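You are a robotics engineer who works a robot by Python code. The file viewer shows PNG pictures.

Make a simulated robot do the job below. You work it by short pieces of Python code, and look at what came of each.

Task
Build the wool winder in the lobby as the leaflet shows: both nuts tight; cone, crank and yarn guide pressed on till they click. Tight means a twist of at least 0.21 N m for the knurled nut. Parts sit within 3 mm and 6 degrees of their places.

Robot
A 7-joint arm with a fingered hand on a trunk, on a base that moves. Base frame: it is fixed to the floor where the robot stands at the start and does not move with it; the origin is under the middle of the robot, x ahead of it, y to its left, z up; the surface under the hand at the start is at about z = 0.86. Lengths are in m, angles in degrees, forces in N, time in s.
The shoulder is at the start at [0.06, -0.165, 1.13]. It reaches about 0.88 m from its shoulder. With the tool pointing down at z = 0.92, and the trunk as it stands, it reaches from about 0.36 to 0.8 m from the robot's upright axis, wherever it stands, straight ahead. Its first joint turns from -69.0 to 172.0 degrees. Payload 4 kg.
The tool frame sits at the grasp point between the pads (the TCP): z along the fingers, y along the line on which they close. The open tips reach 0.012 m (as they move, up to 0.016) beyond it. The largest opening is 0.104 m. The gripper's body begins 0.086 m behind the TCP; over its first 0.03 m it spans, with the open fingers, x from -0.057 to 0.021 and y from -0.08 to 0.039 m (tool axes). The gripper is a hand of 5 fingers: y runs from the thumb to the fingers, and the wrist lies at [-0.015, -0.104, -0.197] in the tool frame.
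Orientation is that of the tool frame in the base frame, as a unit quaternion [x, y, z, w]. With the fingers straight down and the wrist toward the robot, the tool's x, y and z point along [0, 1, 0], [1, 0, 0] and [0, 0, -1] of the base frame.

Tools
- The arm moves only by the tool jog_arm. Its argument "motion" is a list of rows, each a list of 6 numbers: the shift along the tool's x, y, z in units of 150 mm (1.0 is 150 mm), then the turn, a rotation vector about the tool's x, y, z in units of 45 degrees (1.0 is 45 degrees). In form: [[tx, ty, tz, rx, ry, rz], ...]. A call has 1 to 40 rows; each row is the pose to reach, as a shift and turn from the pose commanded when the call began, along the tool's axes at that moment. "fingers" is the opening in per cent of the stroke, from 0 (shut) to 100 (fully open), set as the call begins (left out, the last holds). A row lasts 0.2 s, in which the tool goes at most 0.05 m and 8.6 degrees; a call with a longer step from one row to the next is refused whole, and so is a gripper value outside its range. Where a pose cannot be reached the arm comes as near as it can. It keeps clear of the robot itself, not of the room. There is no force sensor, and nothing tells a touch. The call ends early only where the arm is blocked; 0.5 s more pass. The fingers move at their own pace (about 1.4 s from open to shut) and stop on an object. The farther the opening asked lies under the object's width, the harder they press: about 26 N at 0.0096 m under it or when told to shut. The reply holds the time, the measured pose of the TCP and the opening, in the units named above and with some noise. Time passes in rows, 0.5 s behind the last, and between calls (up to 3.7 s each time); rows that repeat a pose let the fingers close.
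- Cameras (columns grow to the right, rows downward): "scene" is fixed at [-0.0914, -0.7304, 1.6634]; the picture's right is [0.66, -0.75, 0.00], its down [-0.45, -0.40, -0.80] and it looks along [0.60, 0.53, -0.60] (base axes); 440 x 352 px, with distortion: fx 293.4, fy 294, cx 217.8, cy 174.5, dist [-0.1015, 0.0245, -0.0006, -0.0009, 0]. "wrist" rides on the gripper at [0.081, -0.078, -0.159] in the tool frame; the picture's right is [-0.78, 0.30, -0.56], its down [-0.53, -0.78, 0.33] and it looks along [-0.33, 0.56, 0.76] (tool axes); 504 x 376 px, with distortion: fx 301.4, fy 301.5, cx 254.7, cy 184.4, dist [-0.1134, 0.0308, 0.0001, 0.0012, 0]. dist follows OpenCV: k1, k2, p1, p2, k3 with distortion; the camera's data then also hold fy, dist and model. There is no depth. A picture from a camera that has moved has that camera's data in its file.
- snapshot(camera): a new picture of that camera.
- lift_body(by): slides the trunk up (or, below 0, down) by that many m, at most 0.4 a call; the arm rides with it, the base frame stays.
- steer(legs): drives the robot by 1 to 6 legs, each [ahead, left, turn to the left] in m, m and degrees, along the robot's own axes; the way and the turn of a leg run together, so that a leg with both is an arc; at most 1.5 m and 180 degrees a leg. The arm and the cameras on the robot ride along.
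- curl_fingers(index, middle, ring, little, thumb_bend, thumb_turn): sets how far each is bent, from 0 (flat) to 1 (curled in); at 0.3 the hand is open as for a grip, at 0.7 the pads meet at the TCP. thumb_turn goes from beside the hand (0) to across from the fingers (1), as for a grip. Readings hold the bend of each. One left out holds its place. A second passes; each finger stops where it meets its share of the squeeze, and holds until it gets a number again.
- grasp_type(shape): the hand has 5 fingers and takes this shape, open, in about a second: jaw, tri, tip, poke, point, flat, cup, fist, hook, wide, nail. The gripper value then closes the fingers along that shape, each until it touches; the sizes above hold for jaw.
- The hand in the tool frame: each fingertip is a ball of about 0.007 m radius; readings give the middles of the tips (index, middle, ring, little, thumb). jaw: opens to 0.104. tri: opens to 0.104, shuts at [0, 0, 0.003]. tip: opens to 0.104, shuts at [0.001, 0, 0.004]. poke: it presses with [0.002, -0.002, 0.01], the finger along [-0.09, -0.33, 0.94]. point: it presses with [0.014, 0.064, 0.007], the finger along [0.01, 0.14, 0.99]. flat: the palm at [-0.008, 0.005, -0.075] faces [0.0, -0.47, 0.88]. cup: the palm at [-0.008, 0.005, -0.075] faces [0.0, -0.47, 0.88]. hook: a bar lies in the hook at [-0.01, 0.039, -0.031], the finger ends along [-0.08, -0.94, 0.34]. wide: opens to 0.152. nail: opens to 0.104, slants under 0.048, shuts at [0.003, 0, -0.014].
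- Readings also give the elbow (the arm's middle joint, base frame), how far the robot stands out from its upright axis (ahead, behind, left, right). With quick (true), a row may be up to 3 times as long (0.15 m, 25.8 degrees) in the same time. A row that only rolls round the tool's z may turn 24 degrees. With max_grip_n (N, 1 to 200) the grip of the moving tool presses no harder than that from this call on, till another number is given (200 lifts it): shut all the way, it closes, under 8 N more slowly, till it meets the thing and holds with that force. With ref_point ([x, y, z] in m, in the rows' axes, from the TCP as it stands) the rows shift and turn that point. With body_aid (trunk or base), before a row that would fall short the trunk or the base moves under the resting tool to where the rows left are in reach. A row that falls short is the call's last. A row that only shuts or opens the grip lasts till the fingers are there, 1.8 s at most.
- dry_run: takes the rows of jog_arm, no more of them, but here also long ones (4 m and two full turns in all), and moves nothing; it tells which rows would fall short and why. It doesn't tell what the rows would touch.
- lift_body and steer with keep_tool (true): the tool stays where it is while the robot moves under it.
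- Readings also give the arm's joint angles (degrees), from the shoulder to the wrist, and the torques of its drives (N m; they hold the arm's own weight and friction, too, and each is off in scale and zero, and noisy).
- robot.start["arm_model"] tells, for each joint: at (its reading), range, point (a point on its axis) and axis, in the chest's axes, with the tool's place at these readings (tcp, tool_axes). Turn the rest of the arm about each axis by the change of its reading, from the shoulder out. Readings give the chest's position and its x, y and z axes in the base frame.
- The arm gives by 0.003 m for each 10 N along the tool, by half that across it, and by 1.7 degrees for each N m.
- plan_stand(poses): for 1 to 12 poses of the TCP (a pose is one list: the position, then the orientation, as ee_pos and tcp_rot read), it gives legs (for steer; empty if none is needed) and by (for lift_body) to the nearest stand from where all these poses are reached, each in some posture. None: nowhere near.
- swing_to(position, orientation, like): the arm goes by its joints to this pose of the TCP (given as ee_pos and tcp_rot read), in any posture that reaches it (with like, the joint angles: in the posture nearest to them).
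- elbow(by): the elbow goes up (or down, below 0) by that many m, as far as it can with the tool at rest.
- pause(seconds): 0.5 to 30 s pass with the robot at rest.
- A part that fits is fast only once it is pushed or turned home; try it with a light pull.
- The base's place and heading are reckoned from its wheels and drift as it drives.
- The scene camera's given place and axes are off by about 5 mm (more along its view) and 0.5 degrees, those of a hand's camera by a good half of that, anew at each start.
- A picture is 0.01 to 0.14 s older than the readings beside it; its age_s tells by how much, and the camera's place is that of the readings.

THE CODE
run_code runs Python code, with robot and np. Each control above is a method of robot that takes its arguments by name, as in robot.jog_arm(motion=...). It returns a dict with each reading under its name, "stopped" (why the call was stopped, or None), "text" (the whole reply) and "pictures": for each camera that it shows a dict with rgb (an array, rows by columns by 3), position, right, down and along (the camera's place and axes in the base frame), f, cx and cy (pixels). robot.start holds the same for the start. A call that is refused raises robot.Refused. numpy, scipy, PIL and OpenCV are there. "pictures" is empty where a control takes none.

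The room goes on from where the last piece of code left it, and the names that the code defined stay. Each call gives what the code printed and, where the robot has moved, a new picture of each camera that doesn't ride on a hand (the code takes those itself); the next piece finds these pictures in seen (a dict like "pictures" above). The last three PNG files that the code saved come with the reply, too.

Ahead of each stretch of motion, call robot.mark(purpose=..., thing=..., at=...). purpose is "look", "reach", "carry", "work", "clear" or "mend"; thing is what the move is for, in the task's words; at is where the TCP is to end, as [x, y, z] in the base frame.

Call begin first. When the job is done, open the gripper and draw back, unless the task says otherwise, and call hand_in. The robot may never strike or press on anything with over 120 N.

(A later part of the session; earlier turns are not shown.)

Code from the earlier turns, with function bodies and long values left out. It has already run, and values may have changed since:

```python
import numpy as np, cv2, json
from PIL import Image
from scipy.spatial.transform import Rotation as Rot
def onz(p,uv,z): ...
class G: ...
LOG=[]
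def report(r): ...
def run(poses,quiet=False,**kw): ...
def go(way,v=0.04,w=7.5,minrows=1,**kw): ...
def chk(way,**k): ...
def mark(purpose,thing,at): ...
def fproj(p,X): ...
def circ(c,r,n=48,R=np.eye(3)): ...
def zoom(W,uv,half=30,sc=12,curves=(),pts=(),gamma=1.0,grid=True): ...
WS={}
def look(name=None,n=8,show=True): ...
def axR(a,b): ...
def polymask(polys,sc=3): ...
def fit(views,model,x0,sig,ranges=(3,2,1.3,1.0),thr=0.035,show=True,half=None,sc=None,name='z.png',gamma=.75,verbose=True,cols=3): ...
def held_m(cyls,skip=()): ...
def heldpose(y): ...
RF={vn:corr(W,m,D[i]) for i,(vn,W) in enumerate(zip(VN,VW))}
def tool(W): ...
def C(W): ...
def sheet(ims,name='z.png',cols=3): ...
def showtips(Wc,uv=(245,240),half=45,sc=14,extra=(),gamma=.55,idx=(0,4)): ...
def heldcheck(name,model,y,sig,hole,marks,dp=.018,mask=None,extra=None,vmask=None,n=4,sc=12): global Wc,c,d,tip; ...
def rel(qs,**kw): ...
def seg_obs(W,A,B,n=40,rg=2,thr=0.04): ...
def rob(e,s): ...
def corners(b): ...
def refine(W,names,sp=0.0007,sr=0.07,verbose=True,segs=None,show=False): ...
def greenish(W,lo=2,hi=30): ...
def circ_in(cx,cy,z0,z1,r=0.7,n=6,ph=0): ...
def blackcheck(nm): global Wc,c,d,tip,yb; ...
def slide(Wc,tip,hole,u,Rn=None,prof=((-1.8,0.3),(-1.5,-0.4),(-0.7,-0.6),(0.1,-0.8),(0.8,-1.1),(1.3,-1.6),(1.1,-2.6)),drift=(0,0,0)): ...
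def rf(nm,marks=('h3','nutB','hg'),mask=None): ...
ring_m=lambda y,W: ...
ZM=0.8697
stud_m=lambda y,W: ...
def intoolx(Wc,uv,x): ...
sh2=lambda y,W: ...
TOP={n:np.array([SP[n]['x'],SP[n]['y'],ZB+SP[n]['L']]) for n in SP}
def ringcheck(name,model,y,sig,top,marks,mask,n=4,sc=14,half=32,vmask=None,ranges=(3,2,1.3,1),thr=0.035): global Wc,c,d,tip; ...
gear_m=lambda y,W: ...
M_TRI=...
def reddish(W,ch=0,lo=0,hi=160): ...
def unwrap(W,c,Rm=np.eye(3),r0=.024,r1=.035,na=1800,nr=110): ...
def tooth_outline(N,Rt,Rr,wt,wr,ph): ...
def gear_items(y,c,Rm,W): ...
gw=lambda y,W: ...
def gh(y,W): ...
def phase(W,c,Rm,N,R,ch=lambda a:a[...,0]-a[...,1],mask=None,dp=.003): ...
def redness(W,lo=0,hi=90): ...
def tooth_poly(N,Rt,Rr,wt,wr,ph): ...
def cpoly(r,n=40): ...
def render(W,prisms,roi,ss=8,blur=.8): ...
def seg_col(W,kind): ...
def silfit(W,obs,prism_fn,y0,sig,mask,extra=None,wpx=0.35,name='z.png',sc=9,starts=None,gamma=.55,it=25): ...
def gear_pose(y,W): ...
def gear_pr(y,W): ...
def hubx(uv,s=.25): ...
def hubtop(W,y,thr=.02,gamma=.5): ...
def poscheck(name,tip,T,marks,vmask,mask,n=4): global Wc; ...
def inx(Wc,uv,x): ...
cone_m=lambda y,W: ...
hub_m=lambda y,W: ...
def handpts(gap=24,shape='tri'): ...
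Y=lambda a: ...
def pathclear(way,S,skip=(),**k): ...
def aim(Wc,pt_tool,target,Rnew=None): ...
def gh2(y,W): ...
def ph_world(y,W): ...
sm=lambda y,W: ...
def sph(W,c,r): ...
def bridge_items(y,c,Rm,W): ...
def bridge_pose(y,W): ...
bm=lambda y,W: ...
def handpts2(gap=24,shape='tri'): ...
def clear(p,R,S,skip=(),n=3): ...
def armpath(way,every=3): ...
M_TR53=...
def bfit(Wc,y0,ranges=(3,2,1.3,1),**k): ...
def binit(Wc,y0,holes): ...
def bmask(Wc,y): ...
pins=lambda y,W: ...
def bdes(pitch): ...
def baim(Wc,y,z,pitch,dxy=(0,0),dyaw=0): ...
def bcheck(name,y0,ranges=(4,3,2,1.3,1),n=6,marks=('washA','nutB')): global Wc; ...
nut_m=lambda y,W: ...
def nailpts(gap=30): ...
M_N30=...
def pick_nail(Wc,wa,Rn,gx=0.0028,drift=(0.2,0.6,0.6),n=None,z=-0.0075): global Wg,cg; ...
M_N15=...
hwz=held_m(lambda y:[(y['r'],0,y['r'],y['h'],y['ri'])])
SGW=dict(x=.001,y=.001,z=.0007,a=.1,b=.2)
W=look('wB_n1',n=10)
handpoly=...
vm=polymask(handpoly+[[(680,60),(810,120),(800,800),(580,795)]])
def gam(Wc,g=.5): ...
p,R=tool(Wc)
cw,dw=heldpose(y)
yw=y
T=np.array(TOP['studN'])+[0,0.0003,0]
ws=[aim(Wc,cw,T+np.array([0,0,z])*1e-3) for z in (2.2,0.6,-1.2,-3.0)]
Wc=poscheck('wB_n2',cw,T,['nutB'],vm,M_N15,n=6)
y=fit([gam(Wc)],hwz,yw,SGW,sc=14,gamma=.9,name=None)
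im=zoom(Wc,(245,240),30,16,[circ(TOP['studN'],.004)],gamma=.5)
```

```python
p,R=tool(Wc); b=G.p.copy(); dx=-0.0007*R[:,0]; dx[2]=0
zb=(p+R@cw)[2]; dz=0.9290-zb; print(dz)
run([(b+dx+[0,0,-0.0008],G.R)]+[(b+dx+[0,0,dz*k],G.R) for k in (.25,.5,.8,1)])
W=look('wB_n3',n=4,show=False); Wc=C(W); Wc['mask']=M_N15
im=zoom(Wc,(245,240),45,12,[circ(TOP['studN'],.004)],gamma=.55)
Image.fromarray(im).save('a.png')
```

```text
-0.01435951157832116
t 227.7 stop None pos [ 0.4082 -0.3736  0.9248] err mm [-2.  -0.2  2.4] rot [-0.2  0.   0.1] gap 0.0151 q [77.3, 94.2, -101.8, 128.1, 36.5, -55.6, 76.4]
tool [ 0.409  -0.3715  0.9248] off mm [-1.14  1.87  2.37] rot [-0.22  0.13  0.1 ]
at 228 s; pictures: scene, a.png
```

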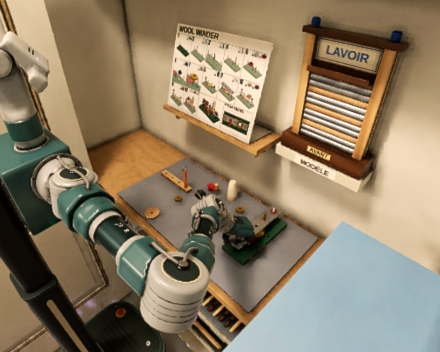

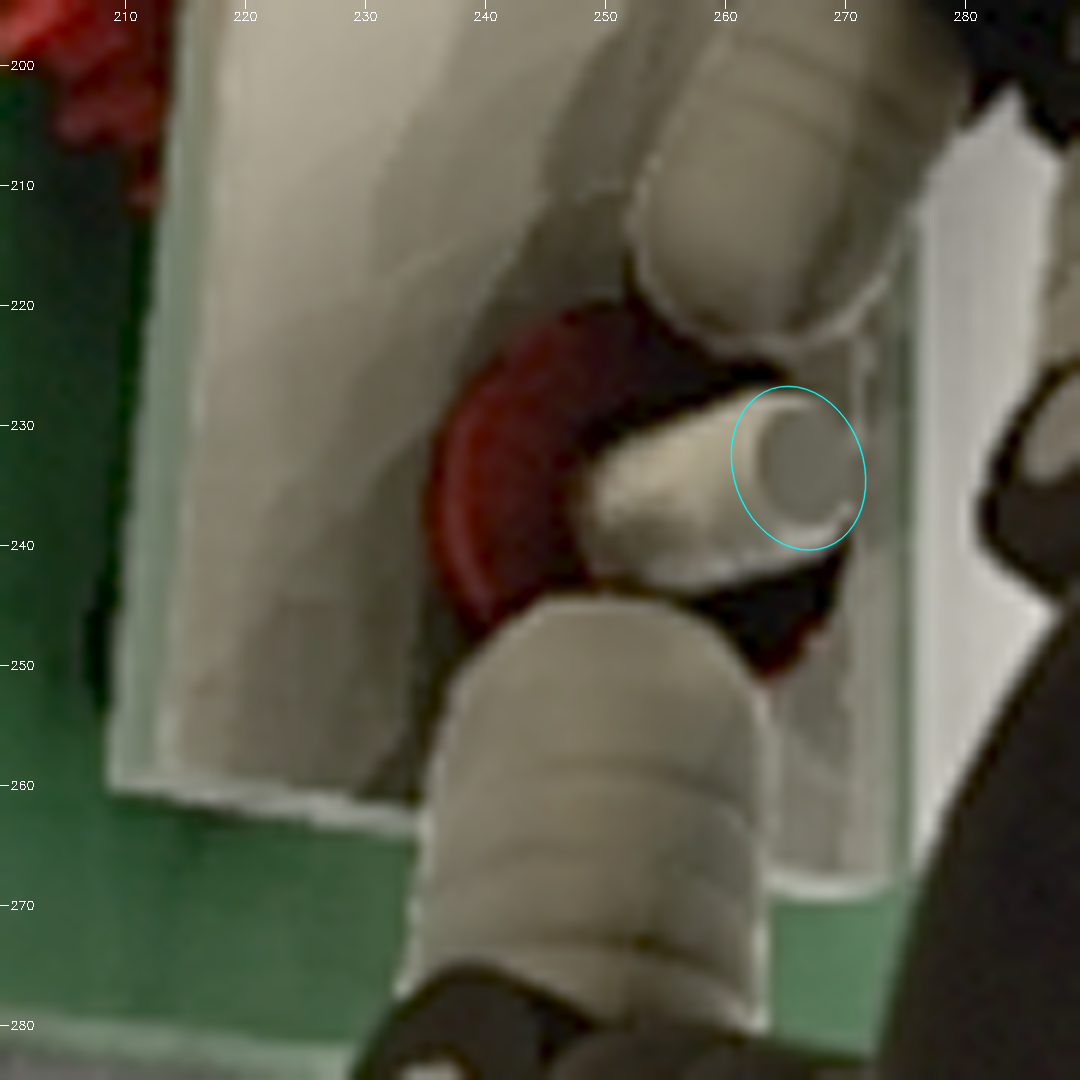

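```python
mark('clear','red washer',G.p+[0,0,0.03])
rel([(0,0,0)]*4+[(0,0,4),(0,0,15),(0,0,29)],fingers=27)
W=look('wB_n4',n=6)
seenk=set()
for p_,R_,r in LOG:
    ft=np.array(r['fingertips'])*1e3; key=(round(r['finger_gap']*200),round(ft[1,2]/10))
    if key in seenk: continue
    seenk.add(key); print(r['t'],r['finger_gap'],ft[[0,1,4]].round(1).tolist())
```

```text
t 230.4 stop None pos [ 0.4088 -0.3719  0.9527] err mm [-1.4  1.5  1.3] rot [-0.2  0.   0.1] gap 0.028 q [79.0, 96.1, -98.0, 130.1, 41.8, -58.7, 72.3]
tool [ 0.4086 -0.3712  0.9521] off mm [-1.57  2.22  0.63] rot [-0.05  0.16  0.19]
2.8 0.1038 [[5.3, 58.0, 4.0], [-11.3, 58.7, 3.8], [-0.1, -59.1, 2.1]]
13.4 0.0337 [[8.7, 21.2, 3.8], [-8.1, 23.2, 4.8], [0.3, -23.8, 3.1]]
14.4 0.0209 [[7.7, 18.1, 3.3], [-9.0, 18.7, 4.3], [0.2, -18.5, 2.9]]
16.3 0.0002 [[8.4, 7.0, 3.3], [-8.7, 4.3, 3.2], [0.4, -2.9, 2.3]]
39.9 0.0293 [[8.0, 20.9, 3.9], [-8.7, 21.5, 4.1], [0.6, -22.0, 3.1]]
44.7 0.0242 [[2.0, 16.4, 2.8], [-8.9, -3.8, -48.3], [-0.4, -18.2, 1.5]]
46.5 0.0072 [[2.2, 7.9, 3.2], [-9.1, -3.1, -57.1], [-0.2, -10.1, 3.3]]
51.7 0.006 [[1.0, 8.9, 4.5], [-7.6, -3.0, -53.8], [-0.4, -10.7, 2.4]]
62.3 0.021 [[-0.2, 17.1, 3.9], [-8.8, -4.1, -46.9], [0.4, -18.6, 3.2]]
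82.8 0.0326 [[2.1, 21.2, -14.0], [-9.4, -2.8, -46.9], [1.8, -25.8, -14.8]]
85.3 0.0294 [[2.1, 21.2, -14.0], [-9.4, -2.8, -46.9], [1.7, -22.6, -14.6]]
88.7 0.0112 [[2.9, 12.1, -13.1], [-9.0, -3.4, -51.9], [3.8, -15.4, -14.9]]
90.0 0.0107 [[2.9, 12.1, -13.1], [-8.8, -3.5, -55.8], [3.8, -15.4, -14.9]]
102.8 0.0137 [[8.4, 11.8, 3.7], [-8.7, 12.0, 2.7], [0.3, -11.5, 2.0]]
111.5 0.0321 [[8.9, 23.9, 3.9], [-9.3, 21.3, 5.3], [0.1, -24.2, 2.9]]
116.1 0.0227 [[8.4, 18.6, 3.7], [-8.8, 18.3, 3.6], [-0.3, -18.9, 3.0]]
121.1 0.0113 [[8.7, 11.6, 3.6], [-9.4, 11.7, 4.9], [-0.1, -11.8, 2.1]]
178.4 0.0532 [[8.8, 34.0, 4.2], [-7.9, 36.1, 4.1], [0.3, -34.5, 3.1]]
180.6 0.0384 [[8.3, 23.4, 2.9], [-8.6, 23.6, 2.0], [0.3, -22.2, 0.8]]
183.1 0.0512 [[7.9, 31.8, 3.8], [-8.3, 33.1, 4.4], [0.6, -34.0, 2.9]]
185.5 0.0499 [[1.0, 31.1, -11.9], [-9.4, -4.0, -48.2], [1.1, -31.6, -13.1]]
187.7 0.0402 [[1.8, 25.8, -14.1], [-9.4, -4.0, -48.2], [0.7, -29.1, -15.4]]
188.8 0.0371 [[1.8, 25.8, -13.3], [-8.5, -3.2, -57.4], [0.9, -26.0, -15.0]]
209.6 0.0157 [[2.5, 14.8, -14.7], [-8.7, -2.8, -57.5], [3.5, -16.0, -15.5]]
222.4 0.0161 [[2.9, 15.0, -14.4], [-7.3, -2.3, -54.2], [3.5, -16.3, -14.5]]
at 230 s; pictures: scene, w.png
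```

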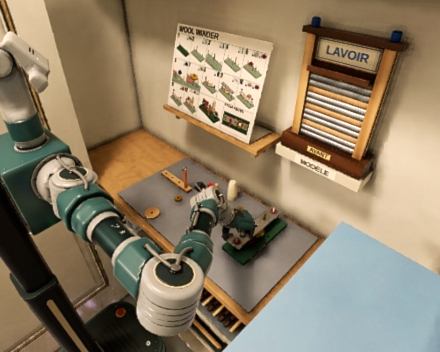

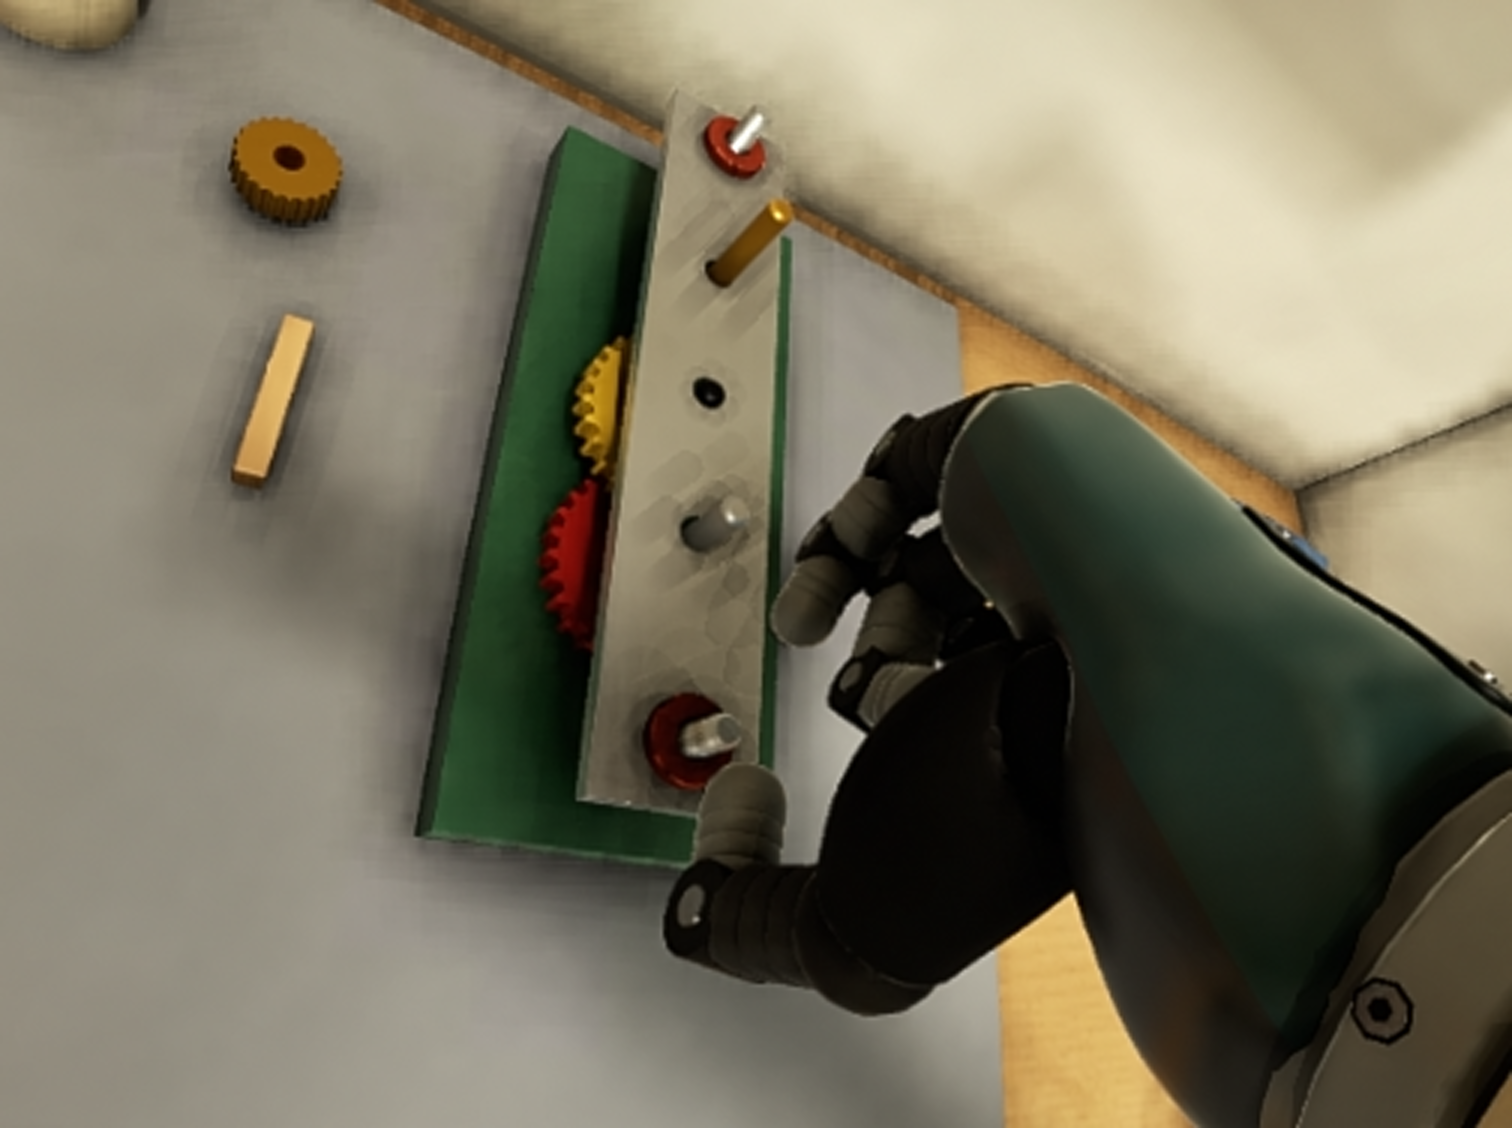

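```python
W['mask']=vm; Wc=refine(W,['nutB']); Wc['mask']=M_N30
RF['wB_n4']=Wc if isinstance(RF,dict) else None
ims=[]
for k in ('studN','studF'):
    y=fit([gam(Wc,.7)],lambda y,W:[((y['x'],y['y'],y['z']),axR(y['a'],y['b']),[(y['r'],0,y['r'],y['h'])],())],dict(x=TOP[k][0],y=TOP[k][1],z=.927,r=.011,h=.004,a=0,b=0),dict(x=.0006,y=.0006,z=.002,a=.05,b=.05),sc=14,name=None); ims+=G.ims
sheet(ims,'a.png')
D0=np.array([0.339,-0.0172,ZM])
for yaw in (0,15,30,45):
    Rn=Y(yaw); pre=D0+[0,0,0.045]
    way=[(G.p+[-0.005,0.05,0.008],G.R),(np.array([0.36,-0.12,0.945]),Y((yaw*2-22)/3)),(pre,Rn)]
    print(yaw); chk(way); armpath(way)
```

```text
refine d [ 0.45  0.2   0.8  -0.   -0.06 -0.  ] sd [0.24 0.29 0.3 ] {'nutB': [0.1, -0.0]} [(37, -0.06), (12, -0.03), (27, -0.03)]
x=409.79(0.24) y=-370.40(0.42) z=927.06(0.83) a=1.23(23.21) b=57.04(28.35) n [75] rms 0.37
x=605.44(0.50) y=-381.80(0.25) z=926.92(0.39) a=-13.90(15.28) b=9.28(13.51) n [107] rms 0.28
0
11 would fall short: row 5, 6, 7, 8, 9, 10, 11 (row 5: joint 4 at its end (1 is at the shoulder); short by 0.022 m and 2.0 degrees; another posture of the arm reaches the last pose; with body_aid the robot looks for a place from which the rows are in reach)

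[ 74.  94. -93. 132.  41. -61.  76.] 0.0 elbow [ 0.06 -0.51  1.24] wrist [ 0.31 -0.33  1.15]
[ 64.  81. -84. 143.  34. -76.  87.] 0.0 elbow [ 0.12 -0.5   1.21] wrist [ 0.29 -0.23  1.15]
[ 59.  61. -84. 144.  27. -94.  93.] 0.0343 elbow [ 0.22 -0.46  1.15] wrist [ 0.28 -0.14  1.13]
[  59.   37.  -93.  143.   21. -105.   99.] 0.0 elbow [ 0.3  -0.36  1.09] wrist [ 0.24 -0.05  1.12]
[  60.   34.  -95.  142.   21. -105.  100.] 0.0 elbow [ 0.31 -0.34  1.09]
15
11 would fall short: row 5, 6, 7, 8, 9, 10, 11 (row 5: joint 4 at its end (1 is at the shoulder); short by 0.019 m and 2.0 degrees; another posture of the arm reaches the last pose; with body_aid the robot looks for a place from which the rows are in reach)

[ 74.  94. -93. 132.  41. -61.  76.] 0.0 elbow [ 0.06 -0.51  1.24] wrist [ 0.31 -0.33  1.15]
[ 64.  83. -84. 143.  35. -72.  83.] 0.0 elbow [ 0.12 -0.5   1.21] wrist [ 0.29 -0.24  1.15]
[ 57.  65. -82. 144.  28. -85.  83.] 0.0368 elbow [ 0.2  -0.47  1.15] wrist [ 0.28 -0.16  1.13]
[ 54.  44. -88. 144.  20. -93.  82.] 0.0042 elbow [ 0.27 -0.39  1.09] wrist [ 0.25 -0.07  1.12]
[ 54.  41. -89. 143.  19. -93.  81.] 0.0 elbow [ 0.28 -0.38  1.08]
30
11 would fall short: row 5, 6, 7, 8, 9, 10, 11 (row 5: joint 4 at its end (1 is at the shoulder); short by 0.011 m and 2.0 degrees; another posture of the arm reaches the last pose; with body_aid the robot looks for a place from which the rows are in reach)

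[ 74.  94. -93. 132.  41. -61.  76.] 0.0 elbow [ 0.06 -0.51  1.24] wrist [ 0.31 -0.33  1.15]
[ 63.  84. -84. 142.  36. -69.  79.] 0.0 elbow [ 0.11 -0.5   1.22] wrist [ 0.28 -0.24  1.15]
[ 56.  69. -81. 144.  30. -75.  74.] 0.0326 elbow [ 0.18 -0.48  1.16] wrist [ 0.28 -0.18  1.14]
[ 52.  49. -84. 144.  24. -80.  66.] 0.0017 elbow [ 0.25 -0.41  1.1 ] wrist [ 0.26 -0.09  1.12]
[ 51.  47. -84. 143.  23. -80.  64.] 0.0 elbow [ 0.26 -0.4   1.09]
45
12 would fall short: row 6, 7, 8, 9, 10, 11 (row 6: joint 4 at its end (1 is at the shoulder); short by 0.018 m and 4.0 degrees; another posture of the arm reaches the last pose; with body_aid the robot looks for a place from which the rows are in reach)

[ 74.  94. -93. 132.  41. -61.  76.] 0.0 elbow [ 0.06 -0.51  1.24] wrist [ 0.31 -0.33  1.15]
[ 64.  86. -84. 141.  37. -65.  75.] 0.0 elbow [ 0.1  -0.51  1.22] wrist [ 0.29 -0.25  1.15]
[ 56.  76. -79. 144.  34. -66.  65.] 0.0186 elbow [ 0.15 -0.49  1.19] wrist [ 0.28 -0.2   1.14]
[ 53.  59. -80. 144.  33. -68.  53.] 0.0047 elbow [ 0.21 -0.45  1.13] wrist [ 0.27 -0.14  1.13]
[ 51.  51. -81. 141.  32. -68.  46.] 0.0 elbow [ 0.24 -0.42  1.1 ]
at 230 s; pictures: scene, a.png
```

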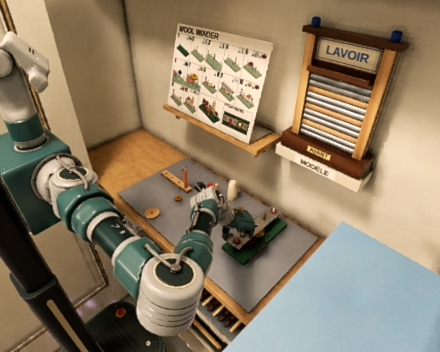

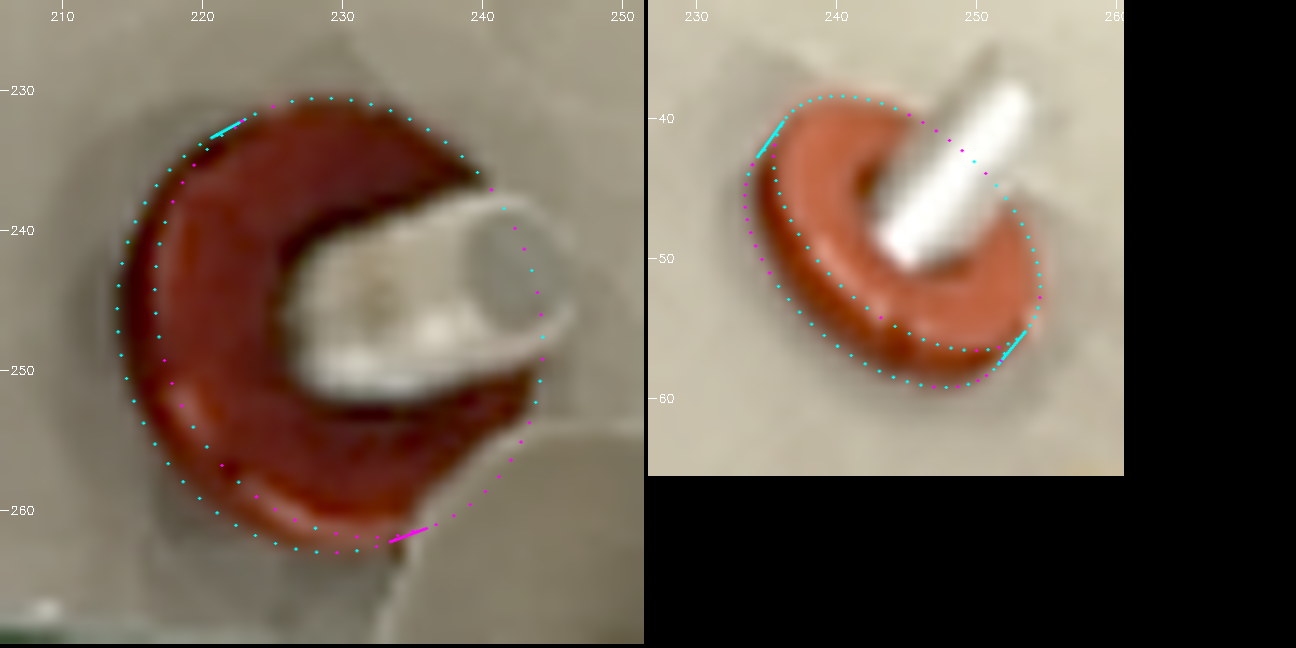

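```python
for yaw in (30,40,50):
    Rn=Y(yaw); pre=D0+[0,0,0.040]
    way=[(G.p+[0.002,0.055,0.004],Y(-16)),(np.array([0.415,-0.20,0.94]),Y(-22+(yaw+22)*.4)),(np.array([0.385,-0.08,0.92]),Y(-22+(yaw+22)*.8)),(pre,Rn)]
    print(yaw); chk(way); armpath(way); pathclear(way,nailpts(28))
```

```text
30
11 every row is in reach

[ 74.  94. -93. 131.  41. -59.  73.] 0.0 elbow [ 0.06 -0.51  1.24] wrist [ 0.31 -0.33  1.15]
[ 63.  81. -84. 138.  36. -67.  76.] 0.0 elbow [ 0.13 -0.5   1.21] wrist [ 0.31 -0.24  1.14]
[ 57.  64. -81. 139.  30. -72.  70.] 0.0 elbow [ 0.2  -0.47  1.15] wrist [ 0.3  -0.16  1.13]
[ 51.  49. -84. 142.  24. -78.  64.] 0.0 elbow [ 0.25 -0.41  1.09] wrist [ 0.27 -0.09  1.11]
[ 50.  47. -84. 142.  22. -79.  63.] 0.0 elbow [ 0.25 -0.4   1.08]
[(18.5, 'studN'), (25.2, 'steel'), (30.6, 'br0'), (30.6, 'br1'), (42.3, 'br2'), (67.0, 'br3'), (93.7, 'guidering')]
40
11 every row is in reach

[ 74.  94. -93. 131.  41. -59.  73.] 0.0 elbow [ 0.06 -0.51  1.24] wrist [ 0.31 -0.33  1.15]
[ 63.  81. -84. 137.  36. -64.  73.] 0.0 elbow [ 0.13 -0.5   1.21] wrist [ 0.31 -0.25  1.14]
[ 57.  66. -81. 139.  33. -66.  63.] 0.0 elbow [ 0.19 -0.47  1.16] wrist [ 0.31 -0.17  1.13]
[ 52.  52. -82. 141.  29. -70.  53.] 0.0 elbow [ 0.24 -0.42  1.1 ] wrist [ 0.28 -0.11  1.11]
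[ 50.  50. -82. 141.  28. -71.  52.] 0.0 elbow [ 0.24 -0.41  1.09]
[(18.5, 'studN'), (25.2, 'steel'), (30.6, 'br0'), (30.6, 'br1'), (42.3, 'br2'), (67.0, 'br3'), (94.5, 'guidering')]
50
12 every row is in reach

[ 74.  94. -93. 131.  41. -59.  73.] 0.0 elbow [ 0.06 -0.51  1.24] wrist [ 0.31 -0.33  1.15]
[ 63.  82. -84. 137.  38. -62.  70.] 0.0 elbow [ 0.12 -0.5   1.21] wrist [ 0.31 -0.25  1.14]
[ 57.  70. -80. 137.  37. -61.  58.] 0.0 elbow [ 0.18 -0.48  1.17] wrist [ 0.31 -0.19  1.13]
[ 53.  58. -79. 138.  37. -61.  44.] 0.0 elbow [ 0.22 -0.45  1.13] wrist [ 0.3  -0.14  1.11]
[ 50.  52. -80. 140.  35. -64.  39.] 0.0 elbow [ 0.24 -0.42  1.1 ]
[(18.5, 'studN'), (25.2, 'steel'), (30.6, 'br0'), (30.6, 'br1'), (42.3, 'br2'), (67.0, 'br3'), (95.8, 'guidering')]
at 230 s; pictures: scene
```

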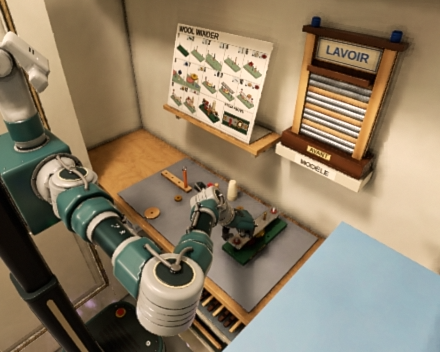

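```python
for yaw in (20,30,40,50,60):
    print(yaw, clear(np.array([*TOP['brass'][:2],0.978]),Y(yaw),handpts2(58),n=3), clear(np.array([*TOP['brass'][:2],0.9395]),Y(yaw),handpts2(68),skip=[f'br{i}' for i in range(6)],n=3))
yaw=35; Rn=Y(yaw); pre=D0+[0,0,0.040]-Rn@np.array([0,0.001,0])
off=np.array([-0.0008,0.0018,0.001])
way=[(G.p+[0.002,0.055,0.004],G.rfix.T@Y(-16)),(np.array([0.415,-0.20,0.94]),G.rfix.T@Y(-22+(yaw+22)*.4)),(np.array([0.385,-0.08,0.92]),G.rfix.T@Y(-22+(yaw+22)*.8)),(pre-off,G.rfix.T@Rn)]
mark('reach','wooden disc',D0+[0,0,0.0118])
go(way,v=0.044,w=8)
r=robot.grasp_type(shape='tri'); G.last=r; report(r)
```

```text
20 [(25.7, 'studF'), (28.3, 'brass'), (40.0, 'br3')] [(0.9, 'studF'), (8.3, 'black'), (22.0, 'brass')]
30 [(27.8, 'studF'), (28.3, 'brass'), (40.0, 'br3')] [(9.5, 'studF'), (15.2, 'black'), (22.0, 'brass')]
40 [(28.3, 'brass'), (31.0, 'studF'), (40.0, 'br3')] [(17.4, 'studF'), (22.0, 'brass'), (22.2, 'black')]
50 [(28.3, 'brass'), (35.2, 'studF'), (35.6, 'shelf2')] [(22.0, 'brass'), (24.6, 'studF'), (29.2, 'black')]
60 [(24.2, 'shelf2'), (28.3, 'brass'), (40.0, 'studF')] [(22.0, 'brass'), (25.3, 'shelf2'), (31.2, 'studF')]
t 233.0 stop None pos [ 0.3381 -0.0181  0.908 ] err mm [-0.9  1.5 -0.7] rot [-0.1 -0.1  0.1] gap 0.028 q [74.9, 46.6, -109.5, 142.2, 22.9, -67.7, 75.3]
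t 233.9 stop None pos [ 0.3384 -0.0181  0.9082] err mm [-0.6  1.5 -0.5] rot [-0.1 -0.1  0.1] gap 0.096 q [75.0, 46.6, -109.5, 142.2, 23.0, -67.7, 75.3]
at 234 s; pictures: scene
```

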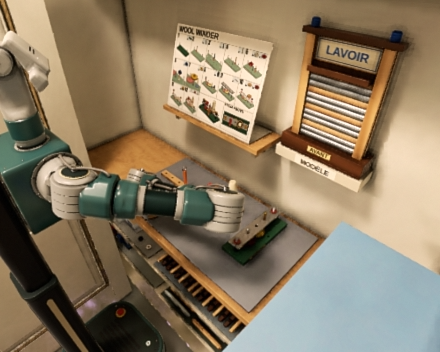

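```python
W=look('D_1',n=8); Wc=C(W); Wc['mask']=M_TRI
dd=fit([Wc],ring_m,dict(x=D0[0],y=D0[1],z=ZM,r=.029,h=.0085,ri=.0045),dict(x=.003,y=.003,r=.001,h=.002,ri=.0005),sc=8)
print(np.array(G.last['fingertips'])*1e3)
```

```text
tool [ 0.3389 -0.0172  0.907 ] off mm [-0.12  2.33 -1.67] rot [-0.28 -0.08 -0.08]
x=339.24(0.21) y=-17.03(0.06) r=29.03(0.09) h=6.63(0.39) ri=4.66(0.07) n [143] rms 0.36
[[  8.7  57.7   3.3]
 [ -9.4  52.8   4. ]
 [-24.9  -6.8 -56.7]
 [-36.3  -8.1 -61.9]
 [  0.5 -57.6   1.6]]
at 234 s; pictures: w.png, z.png
```

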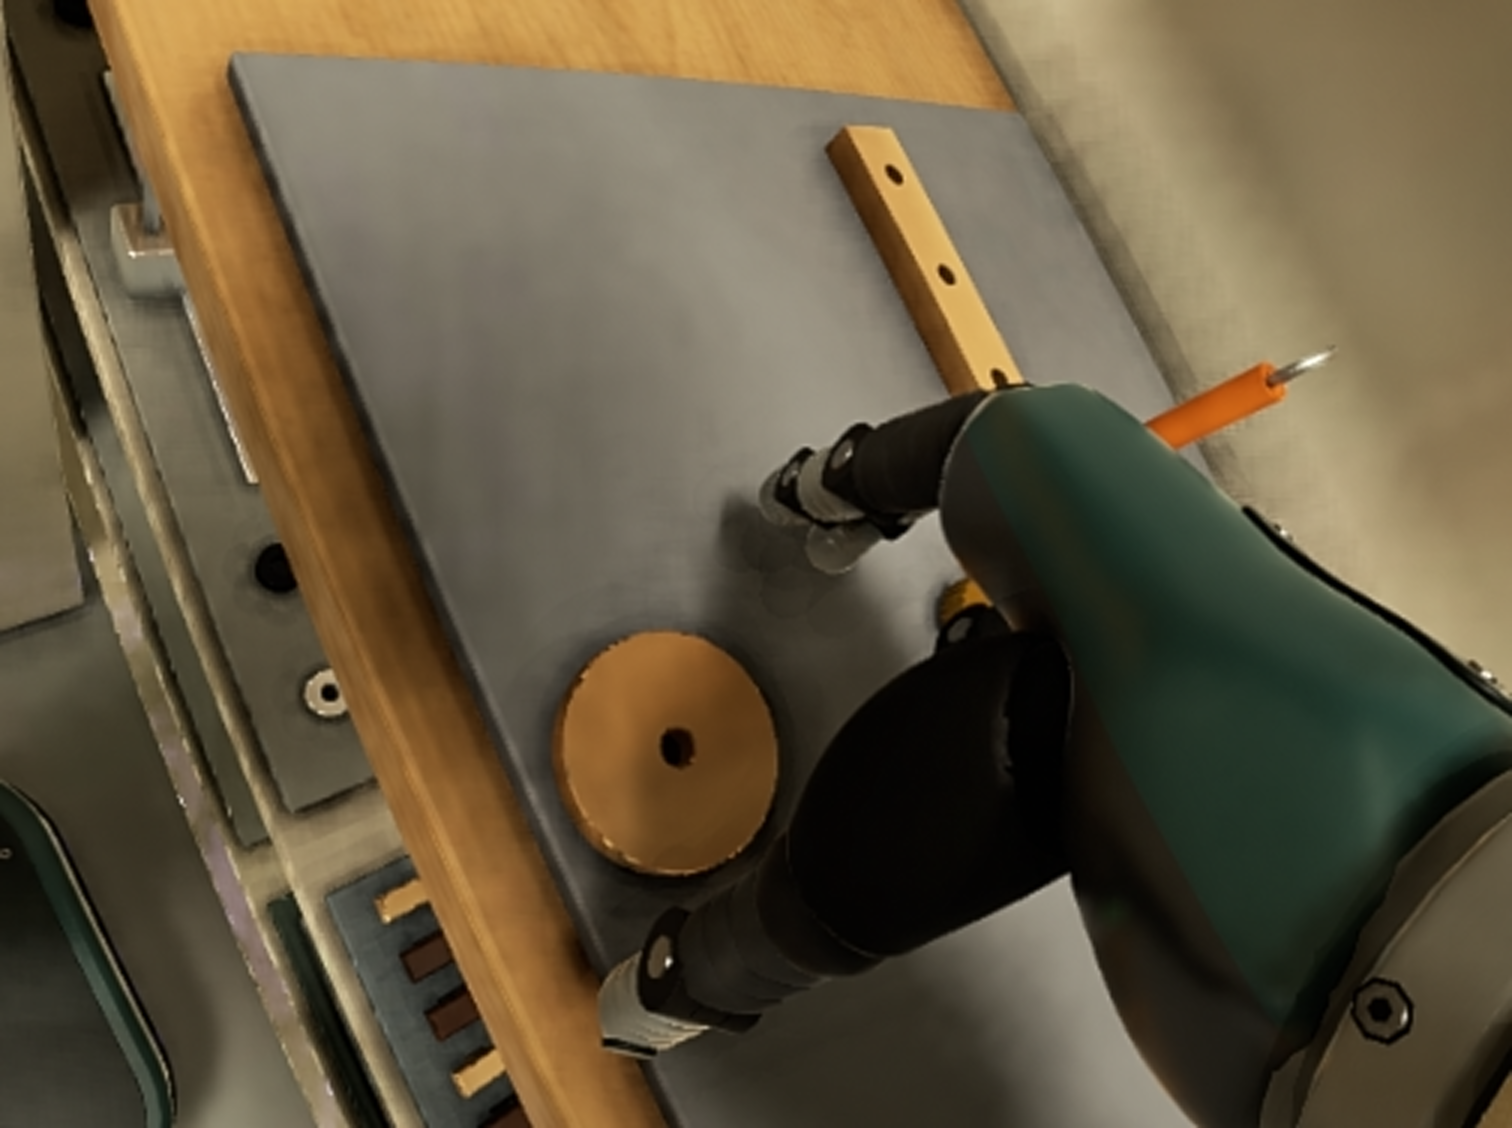

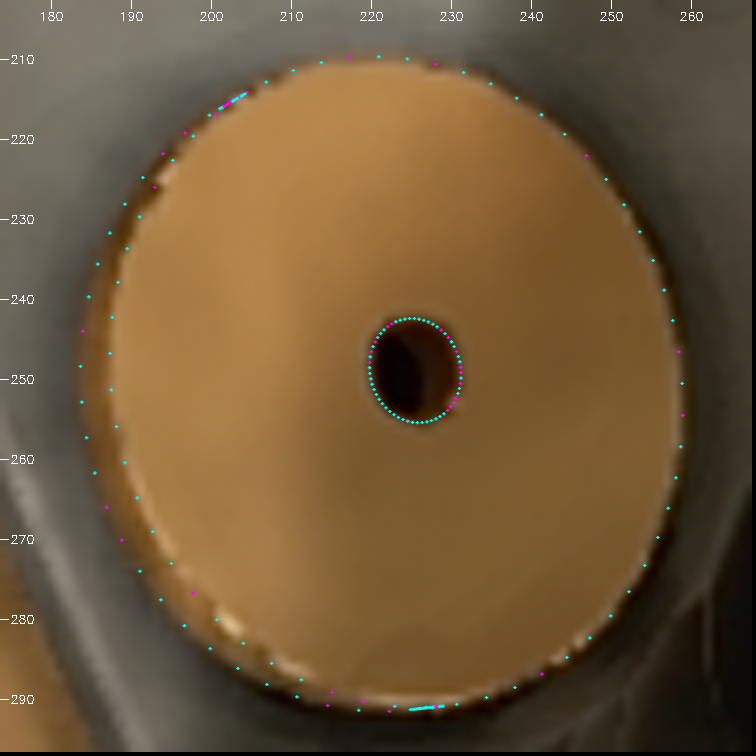

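```python
c=np.array([dd['x'],dd['y'],ZM])
ims=[zoom(Wc,(225,249),12,30,[(circ(c,.0046),(0,255,255))]+[(circ(c+[0,0,h],.0046),col) for h,col in ((.007,(255,0,255)),)],gamma=.5),zoom(Wc,(225,249),12,30,gamma=.5),zoom(Wc,(190,255),12,30,gamma=.7)]
sheet(ims,'a.png')
for uv in ((160,220),(183,290),(200,325)): print(onz(Wc,uv,ZM))
vs=[]
for k,Wk in WS.items():
    try:
        q=C(Wk); uv=fproj(q,c)[0]; d=(c-q['position']); 
        if 30<uv[0]<300 and 30<uv[1]<340 and d@q['along']>0.1 and np.degrees(np.arccos(d@q['along']/np.linalg.norm(d)))<45: vs.append((k,uv.round(),round(np.linalg.norm(d),3),round(np.degrees(np.arccos(-d[2]/np.linalg.norm(d))))))
    except Exception as e: pass
print(vs)
```

```text
[0.3082 0.0218 0.8697]
[ 0.3003 -0.0263  0.8697]
[ 0.2994 -0.0518  0.8697]
[('D_1', array([221., 250.]), np.float64(0.226), 30)]
at 234 s; pictures: a.png
```

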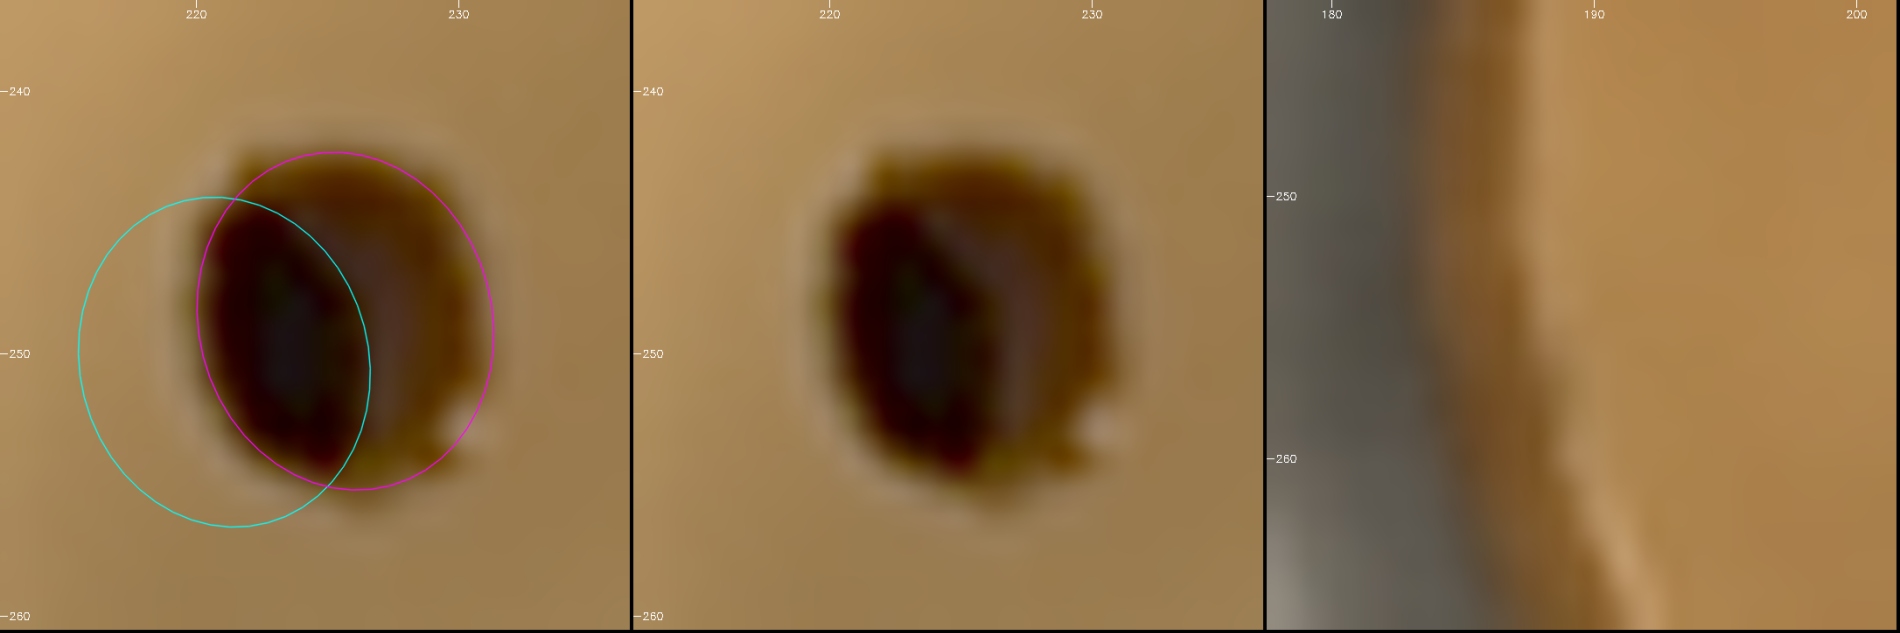

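```python
p,R=tool(Wc)
Rn=Y(35)@Rot.from_euler('x',-0.6,degrees=True).as_matrix()
gp=np.array([0,0.0008,0.0112])
e=aim(Wc,gp,c-np.array([0,0.2,0.8])*1e-3,Rn)
go([e],v=0.007,fingers=66)
W=look('D_2',n=6,show=True); Wg=C(W); Wg['mask']=M_TR53; p,R=tool(Wg)
q=fit([Wg],ring_m,dict(dd,h=.0075),dict(x=.0015,y=.0015),sc=6); print('in tool',R.T@(np.array([q['x'],q['y'],ZM])-p)*1e3)
print(np.array(G.last['fingertips'])[[0,1,4]]*1e3)
```

```text
t 235.5 stop None pos [ 0.3384 -0.0197  0.8828] err mm [-0.2  0.4  1. ] rot [-0.3 -0.  -0.1] gap 0.0685 q [70.7, 47.0, -111.0, 139.8, 17.1, -65.6, 75.6]
tool [ 0.3383 -0.0184  0.8827] off mm [-0.3   1.71  0.91] rot [-0.4   0.02 -0.03]
x=340.38(0.08) y=-16.53(0.07) n [85] rms 0.43
in tool [ 0.3301  2.6564 12.9946]
[[  9.1  42.3   3.8]
 [ -8.3  41.3   4.4]
 [  0.8 -40.3   3.6]]
at 236 s; pictures: scene, w.png, z.png
```

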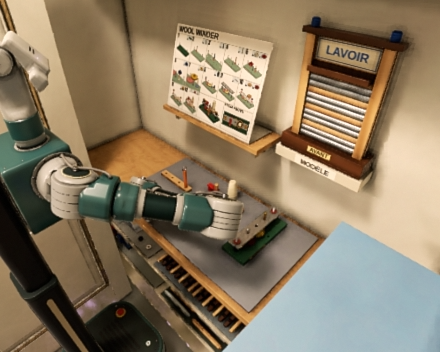

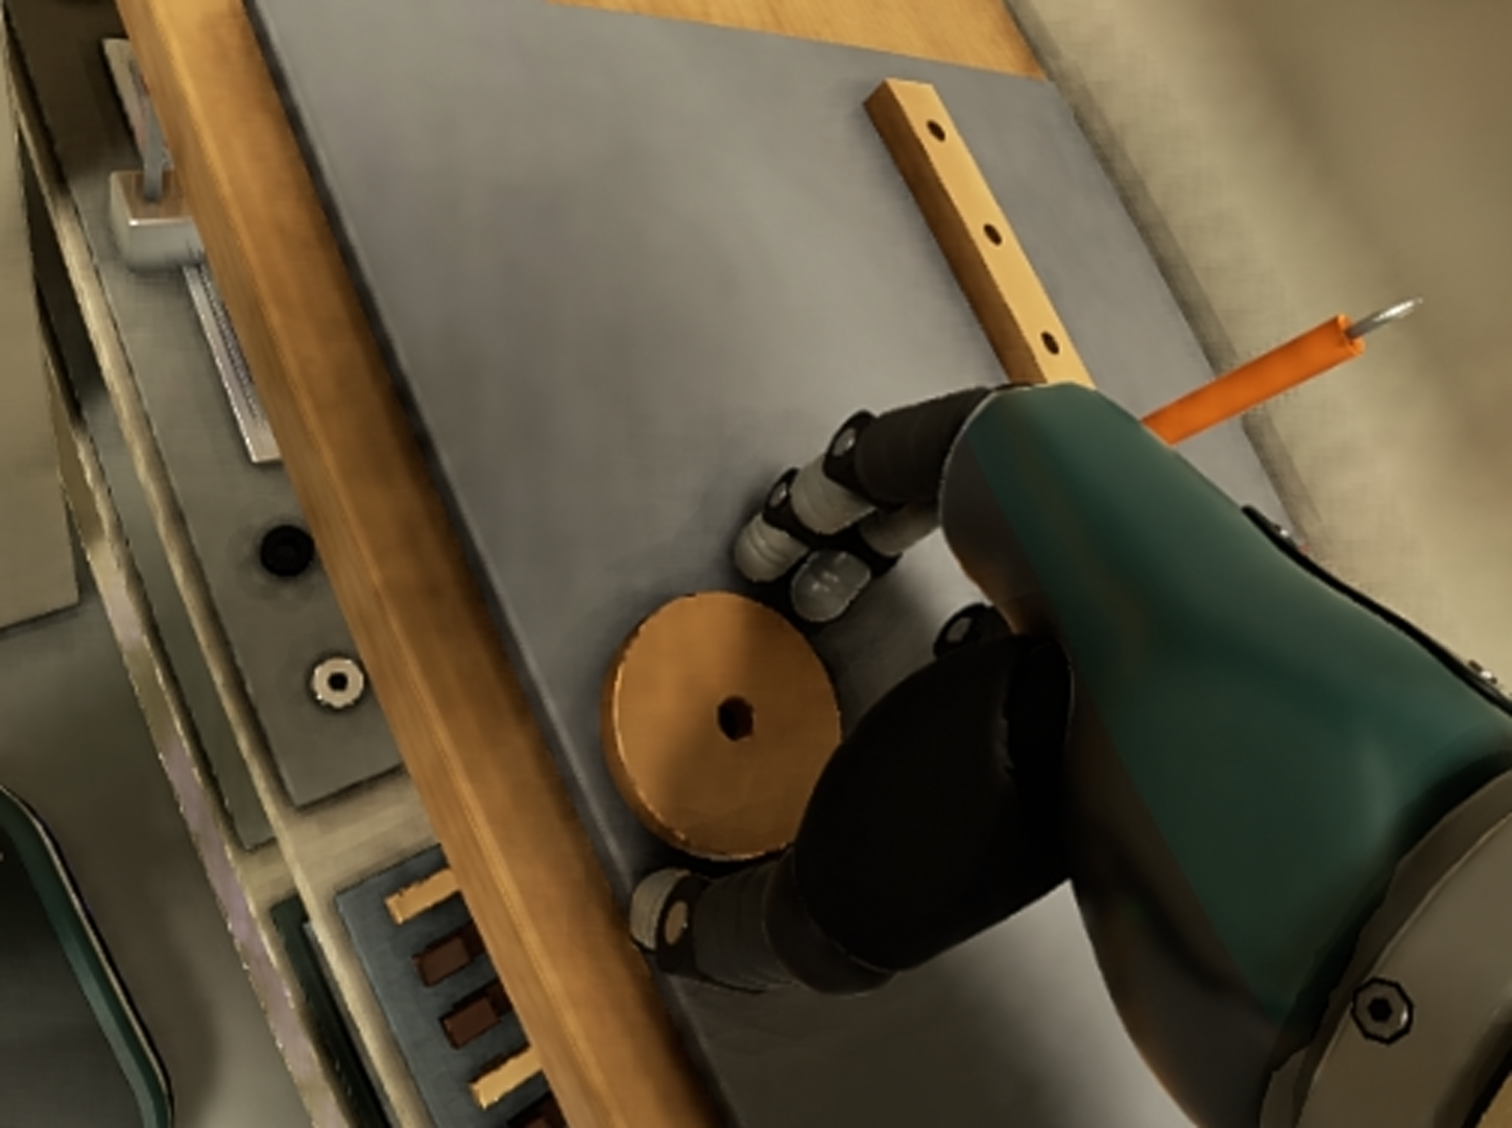

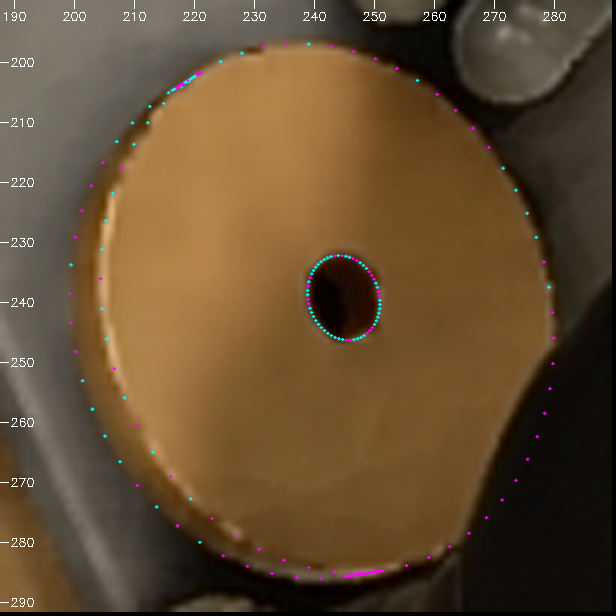

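```python
q=fit([Wg],ring_m,dict(dd,h=.0075,r=.029,x=q['x'],y=q['y']),dict(x=.0015,y=.0015,z=.002),sc=6,name=None); print('in tool',R.T@(np.array([q['x'],q['y'],q['z']])-p)*1e3)
d=R[:,1]*0.0015; d[2]=0
b=G.p.copy()
run([(b+d+[0,0,-0.001],G.R),(b+d+[0,0,-0.0022],G.R)]+[(b+d+[0,0,-0.0022],G.R)]*4,fingers=48,max_grip_n=7)
W=look('D_3',n=6,show=False); Wg=C(W); Wg['mask']=M_TR53; p,R=tool(Wg)
q=fit([Wg],ring_m,dict(q,z=ZM),dict(x=.0015,y=.0015,z=.002),sc=6); print('in tool',R.T@(np.array([q['x'],q['y'],q['z']])-p)*1e3)
print(np.array(G.last['fingertips'])[[0,1,4]]*1e3)
Image.fromarray(showtips(Wg,(245,240),70,8,idx=(0,1,4))).save('a.png')
```

```text
x=340.43(0.32) y=-16.50(0.07) z=869.71(0.50) n [81] rms 0.42
in tool [ 0.3236  2.7128 12.9851]
t 237.2 stop None pos [ 0.3371 -0.0188  0.8817] err mm [-2.7  0.4  2.1] rot [-0.4  0.1 -0.1] gap 0.0534 q [70.8, 46.8, -110.8, 139.5, 17.5, -65.5, 75.4]
tool [ 0.3387 -0.0196  0.8821] off mm [-1.11 -0.36  2.51] rot [-0.46  0.03 -0.16]
x=339.52(0.45) y=-19.04(0.18) z=868.32(0.65) n [37] rms 0.44
in tool [ 0.0163  0.8616 13.7566]
[[  8.8  30.2   4.8]
 [ -8.6  33.1   4.7]
 [ -0.4 -38.2   3.5]]
at 237 s; pictures: scene, z.png, a.png
```

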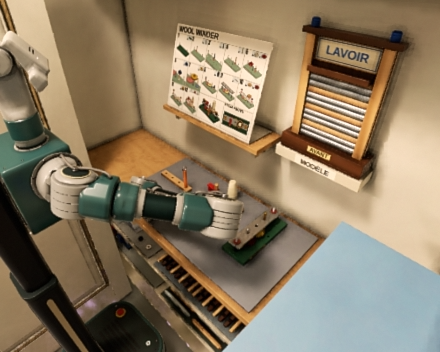

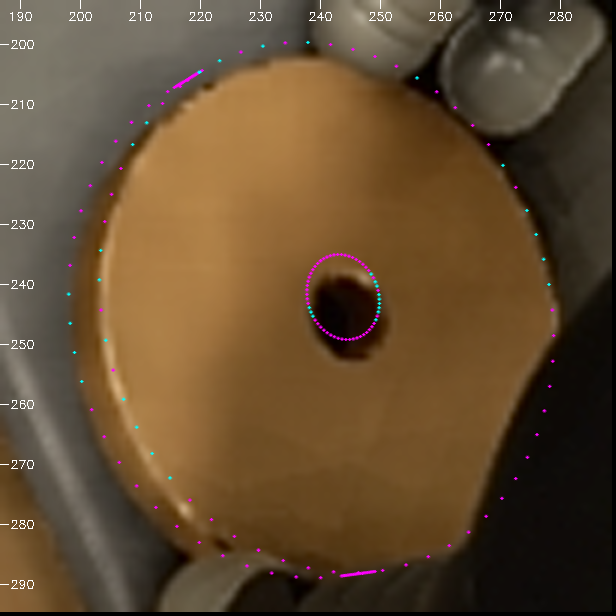

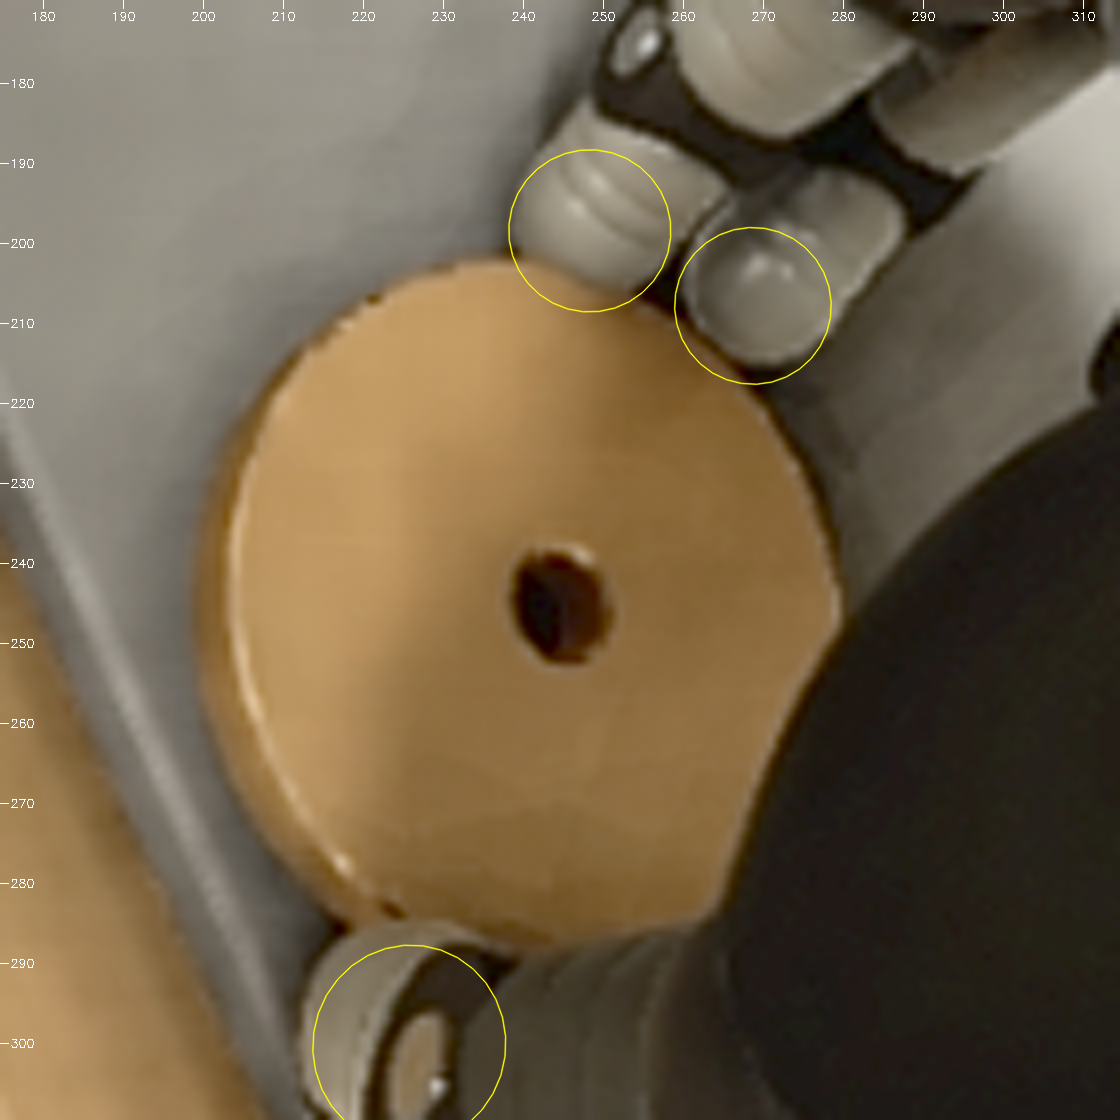

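```python
mark('carry','wooden disc',(0.552,-0.379,0.940))
rel([(0,0,3),(0,0,7),(0,0,14),(0,0,21)])
W=look('D_4',n=8,show=True); Wg=C(W); Wg['mask']=M_TR53
print(np.array(G.last['fingertips'])[[0,1,4]]*1e3)
hdz=held_m(lambda y:[(y['r'],0,y['r'],y['h'],y['ri'])])
yd=dict(x=0,y=-.0015,z=.0125,a=0,b=0,r=.029,h=.0075,ri=.0046); SGD=dict(x=.002,y=.002,z=.002,a=.06,b=.06)
yd=fit([Wg],hdz,yd,SGD,sc=7,ranges=(4,3,2,1.3,1))
```

```text
t 238.5 stop None pos [ 0.3391 -0.0178  0.8987] err mm [-0.7  1.4 -1.9] rot [-0.1 -0.  -0.1] gap 0.0497 q [72.7, 47.4, -109.3, 141.5, 20.4, -66.6, 74.8]
tool [ 0.3397 -0.0185  0.8991] off mm [-0.12  0.75 -1.47] rot [-0.26 -0.12  0.02]
[[  9.7  31.1   3.4]
 [ -7.7  31.6   4.2]
 [  0.1 -33.4   2.7]]
x=-0.94(0.59) y=-0.46(0.87) z=11.13(1.51) a=-15.71(26.31) b=10.40(24.14) n [19] rms 0.4
at 239 s; pictures: scene, w.png, z.png
```

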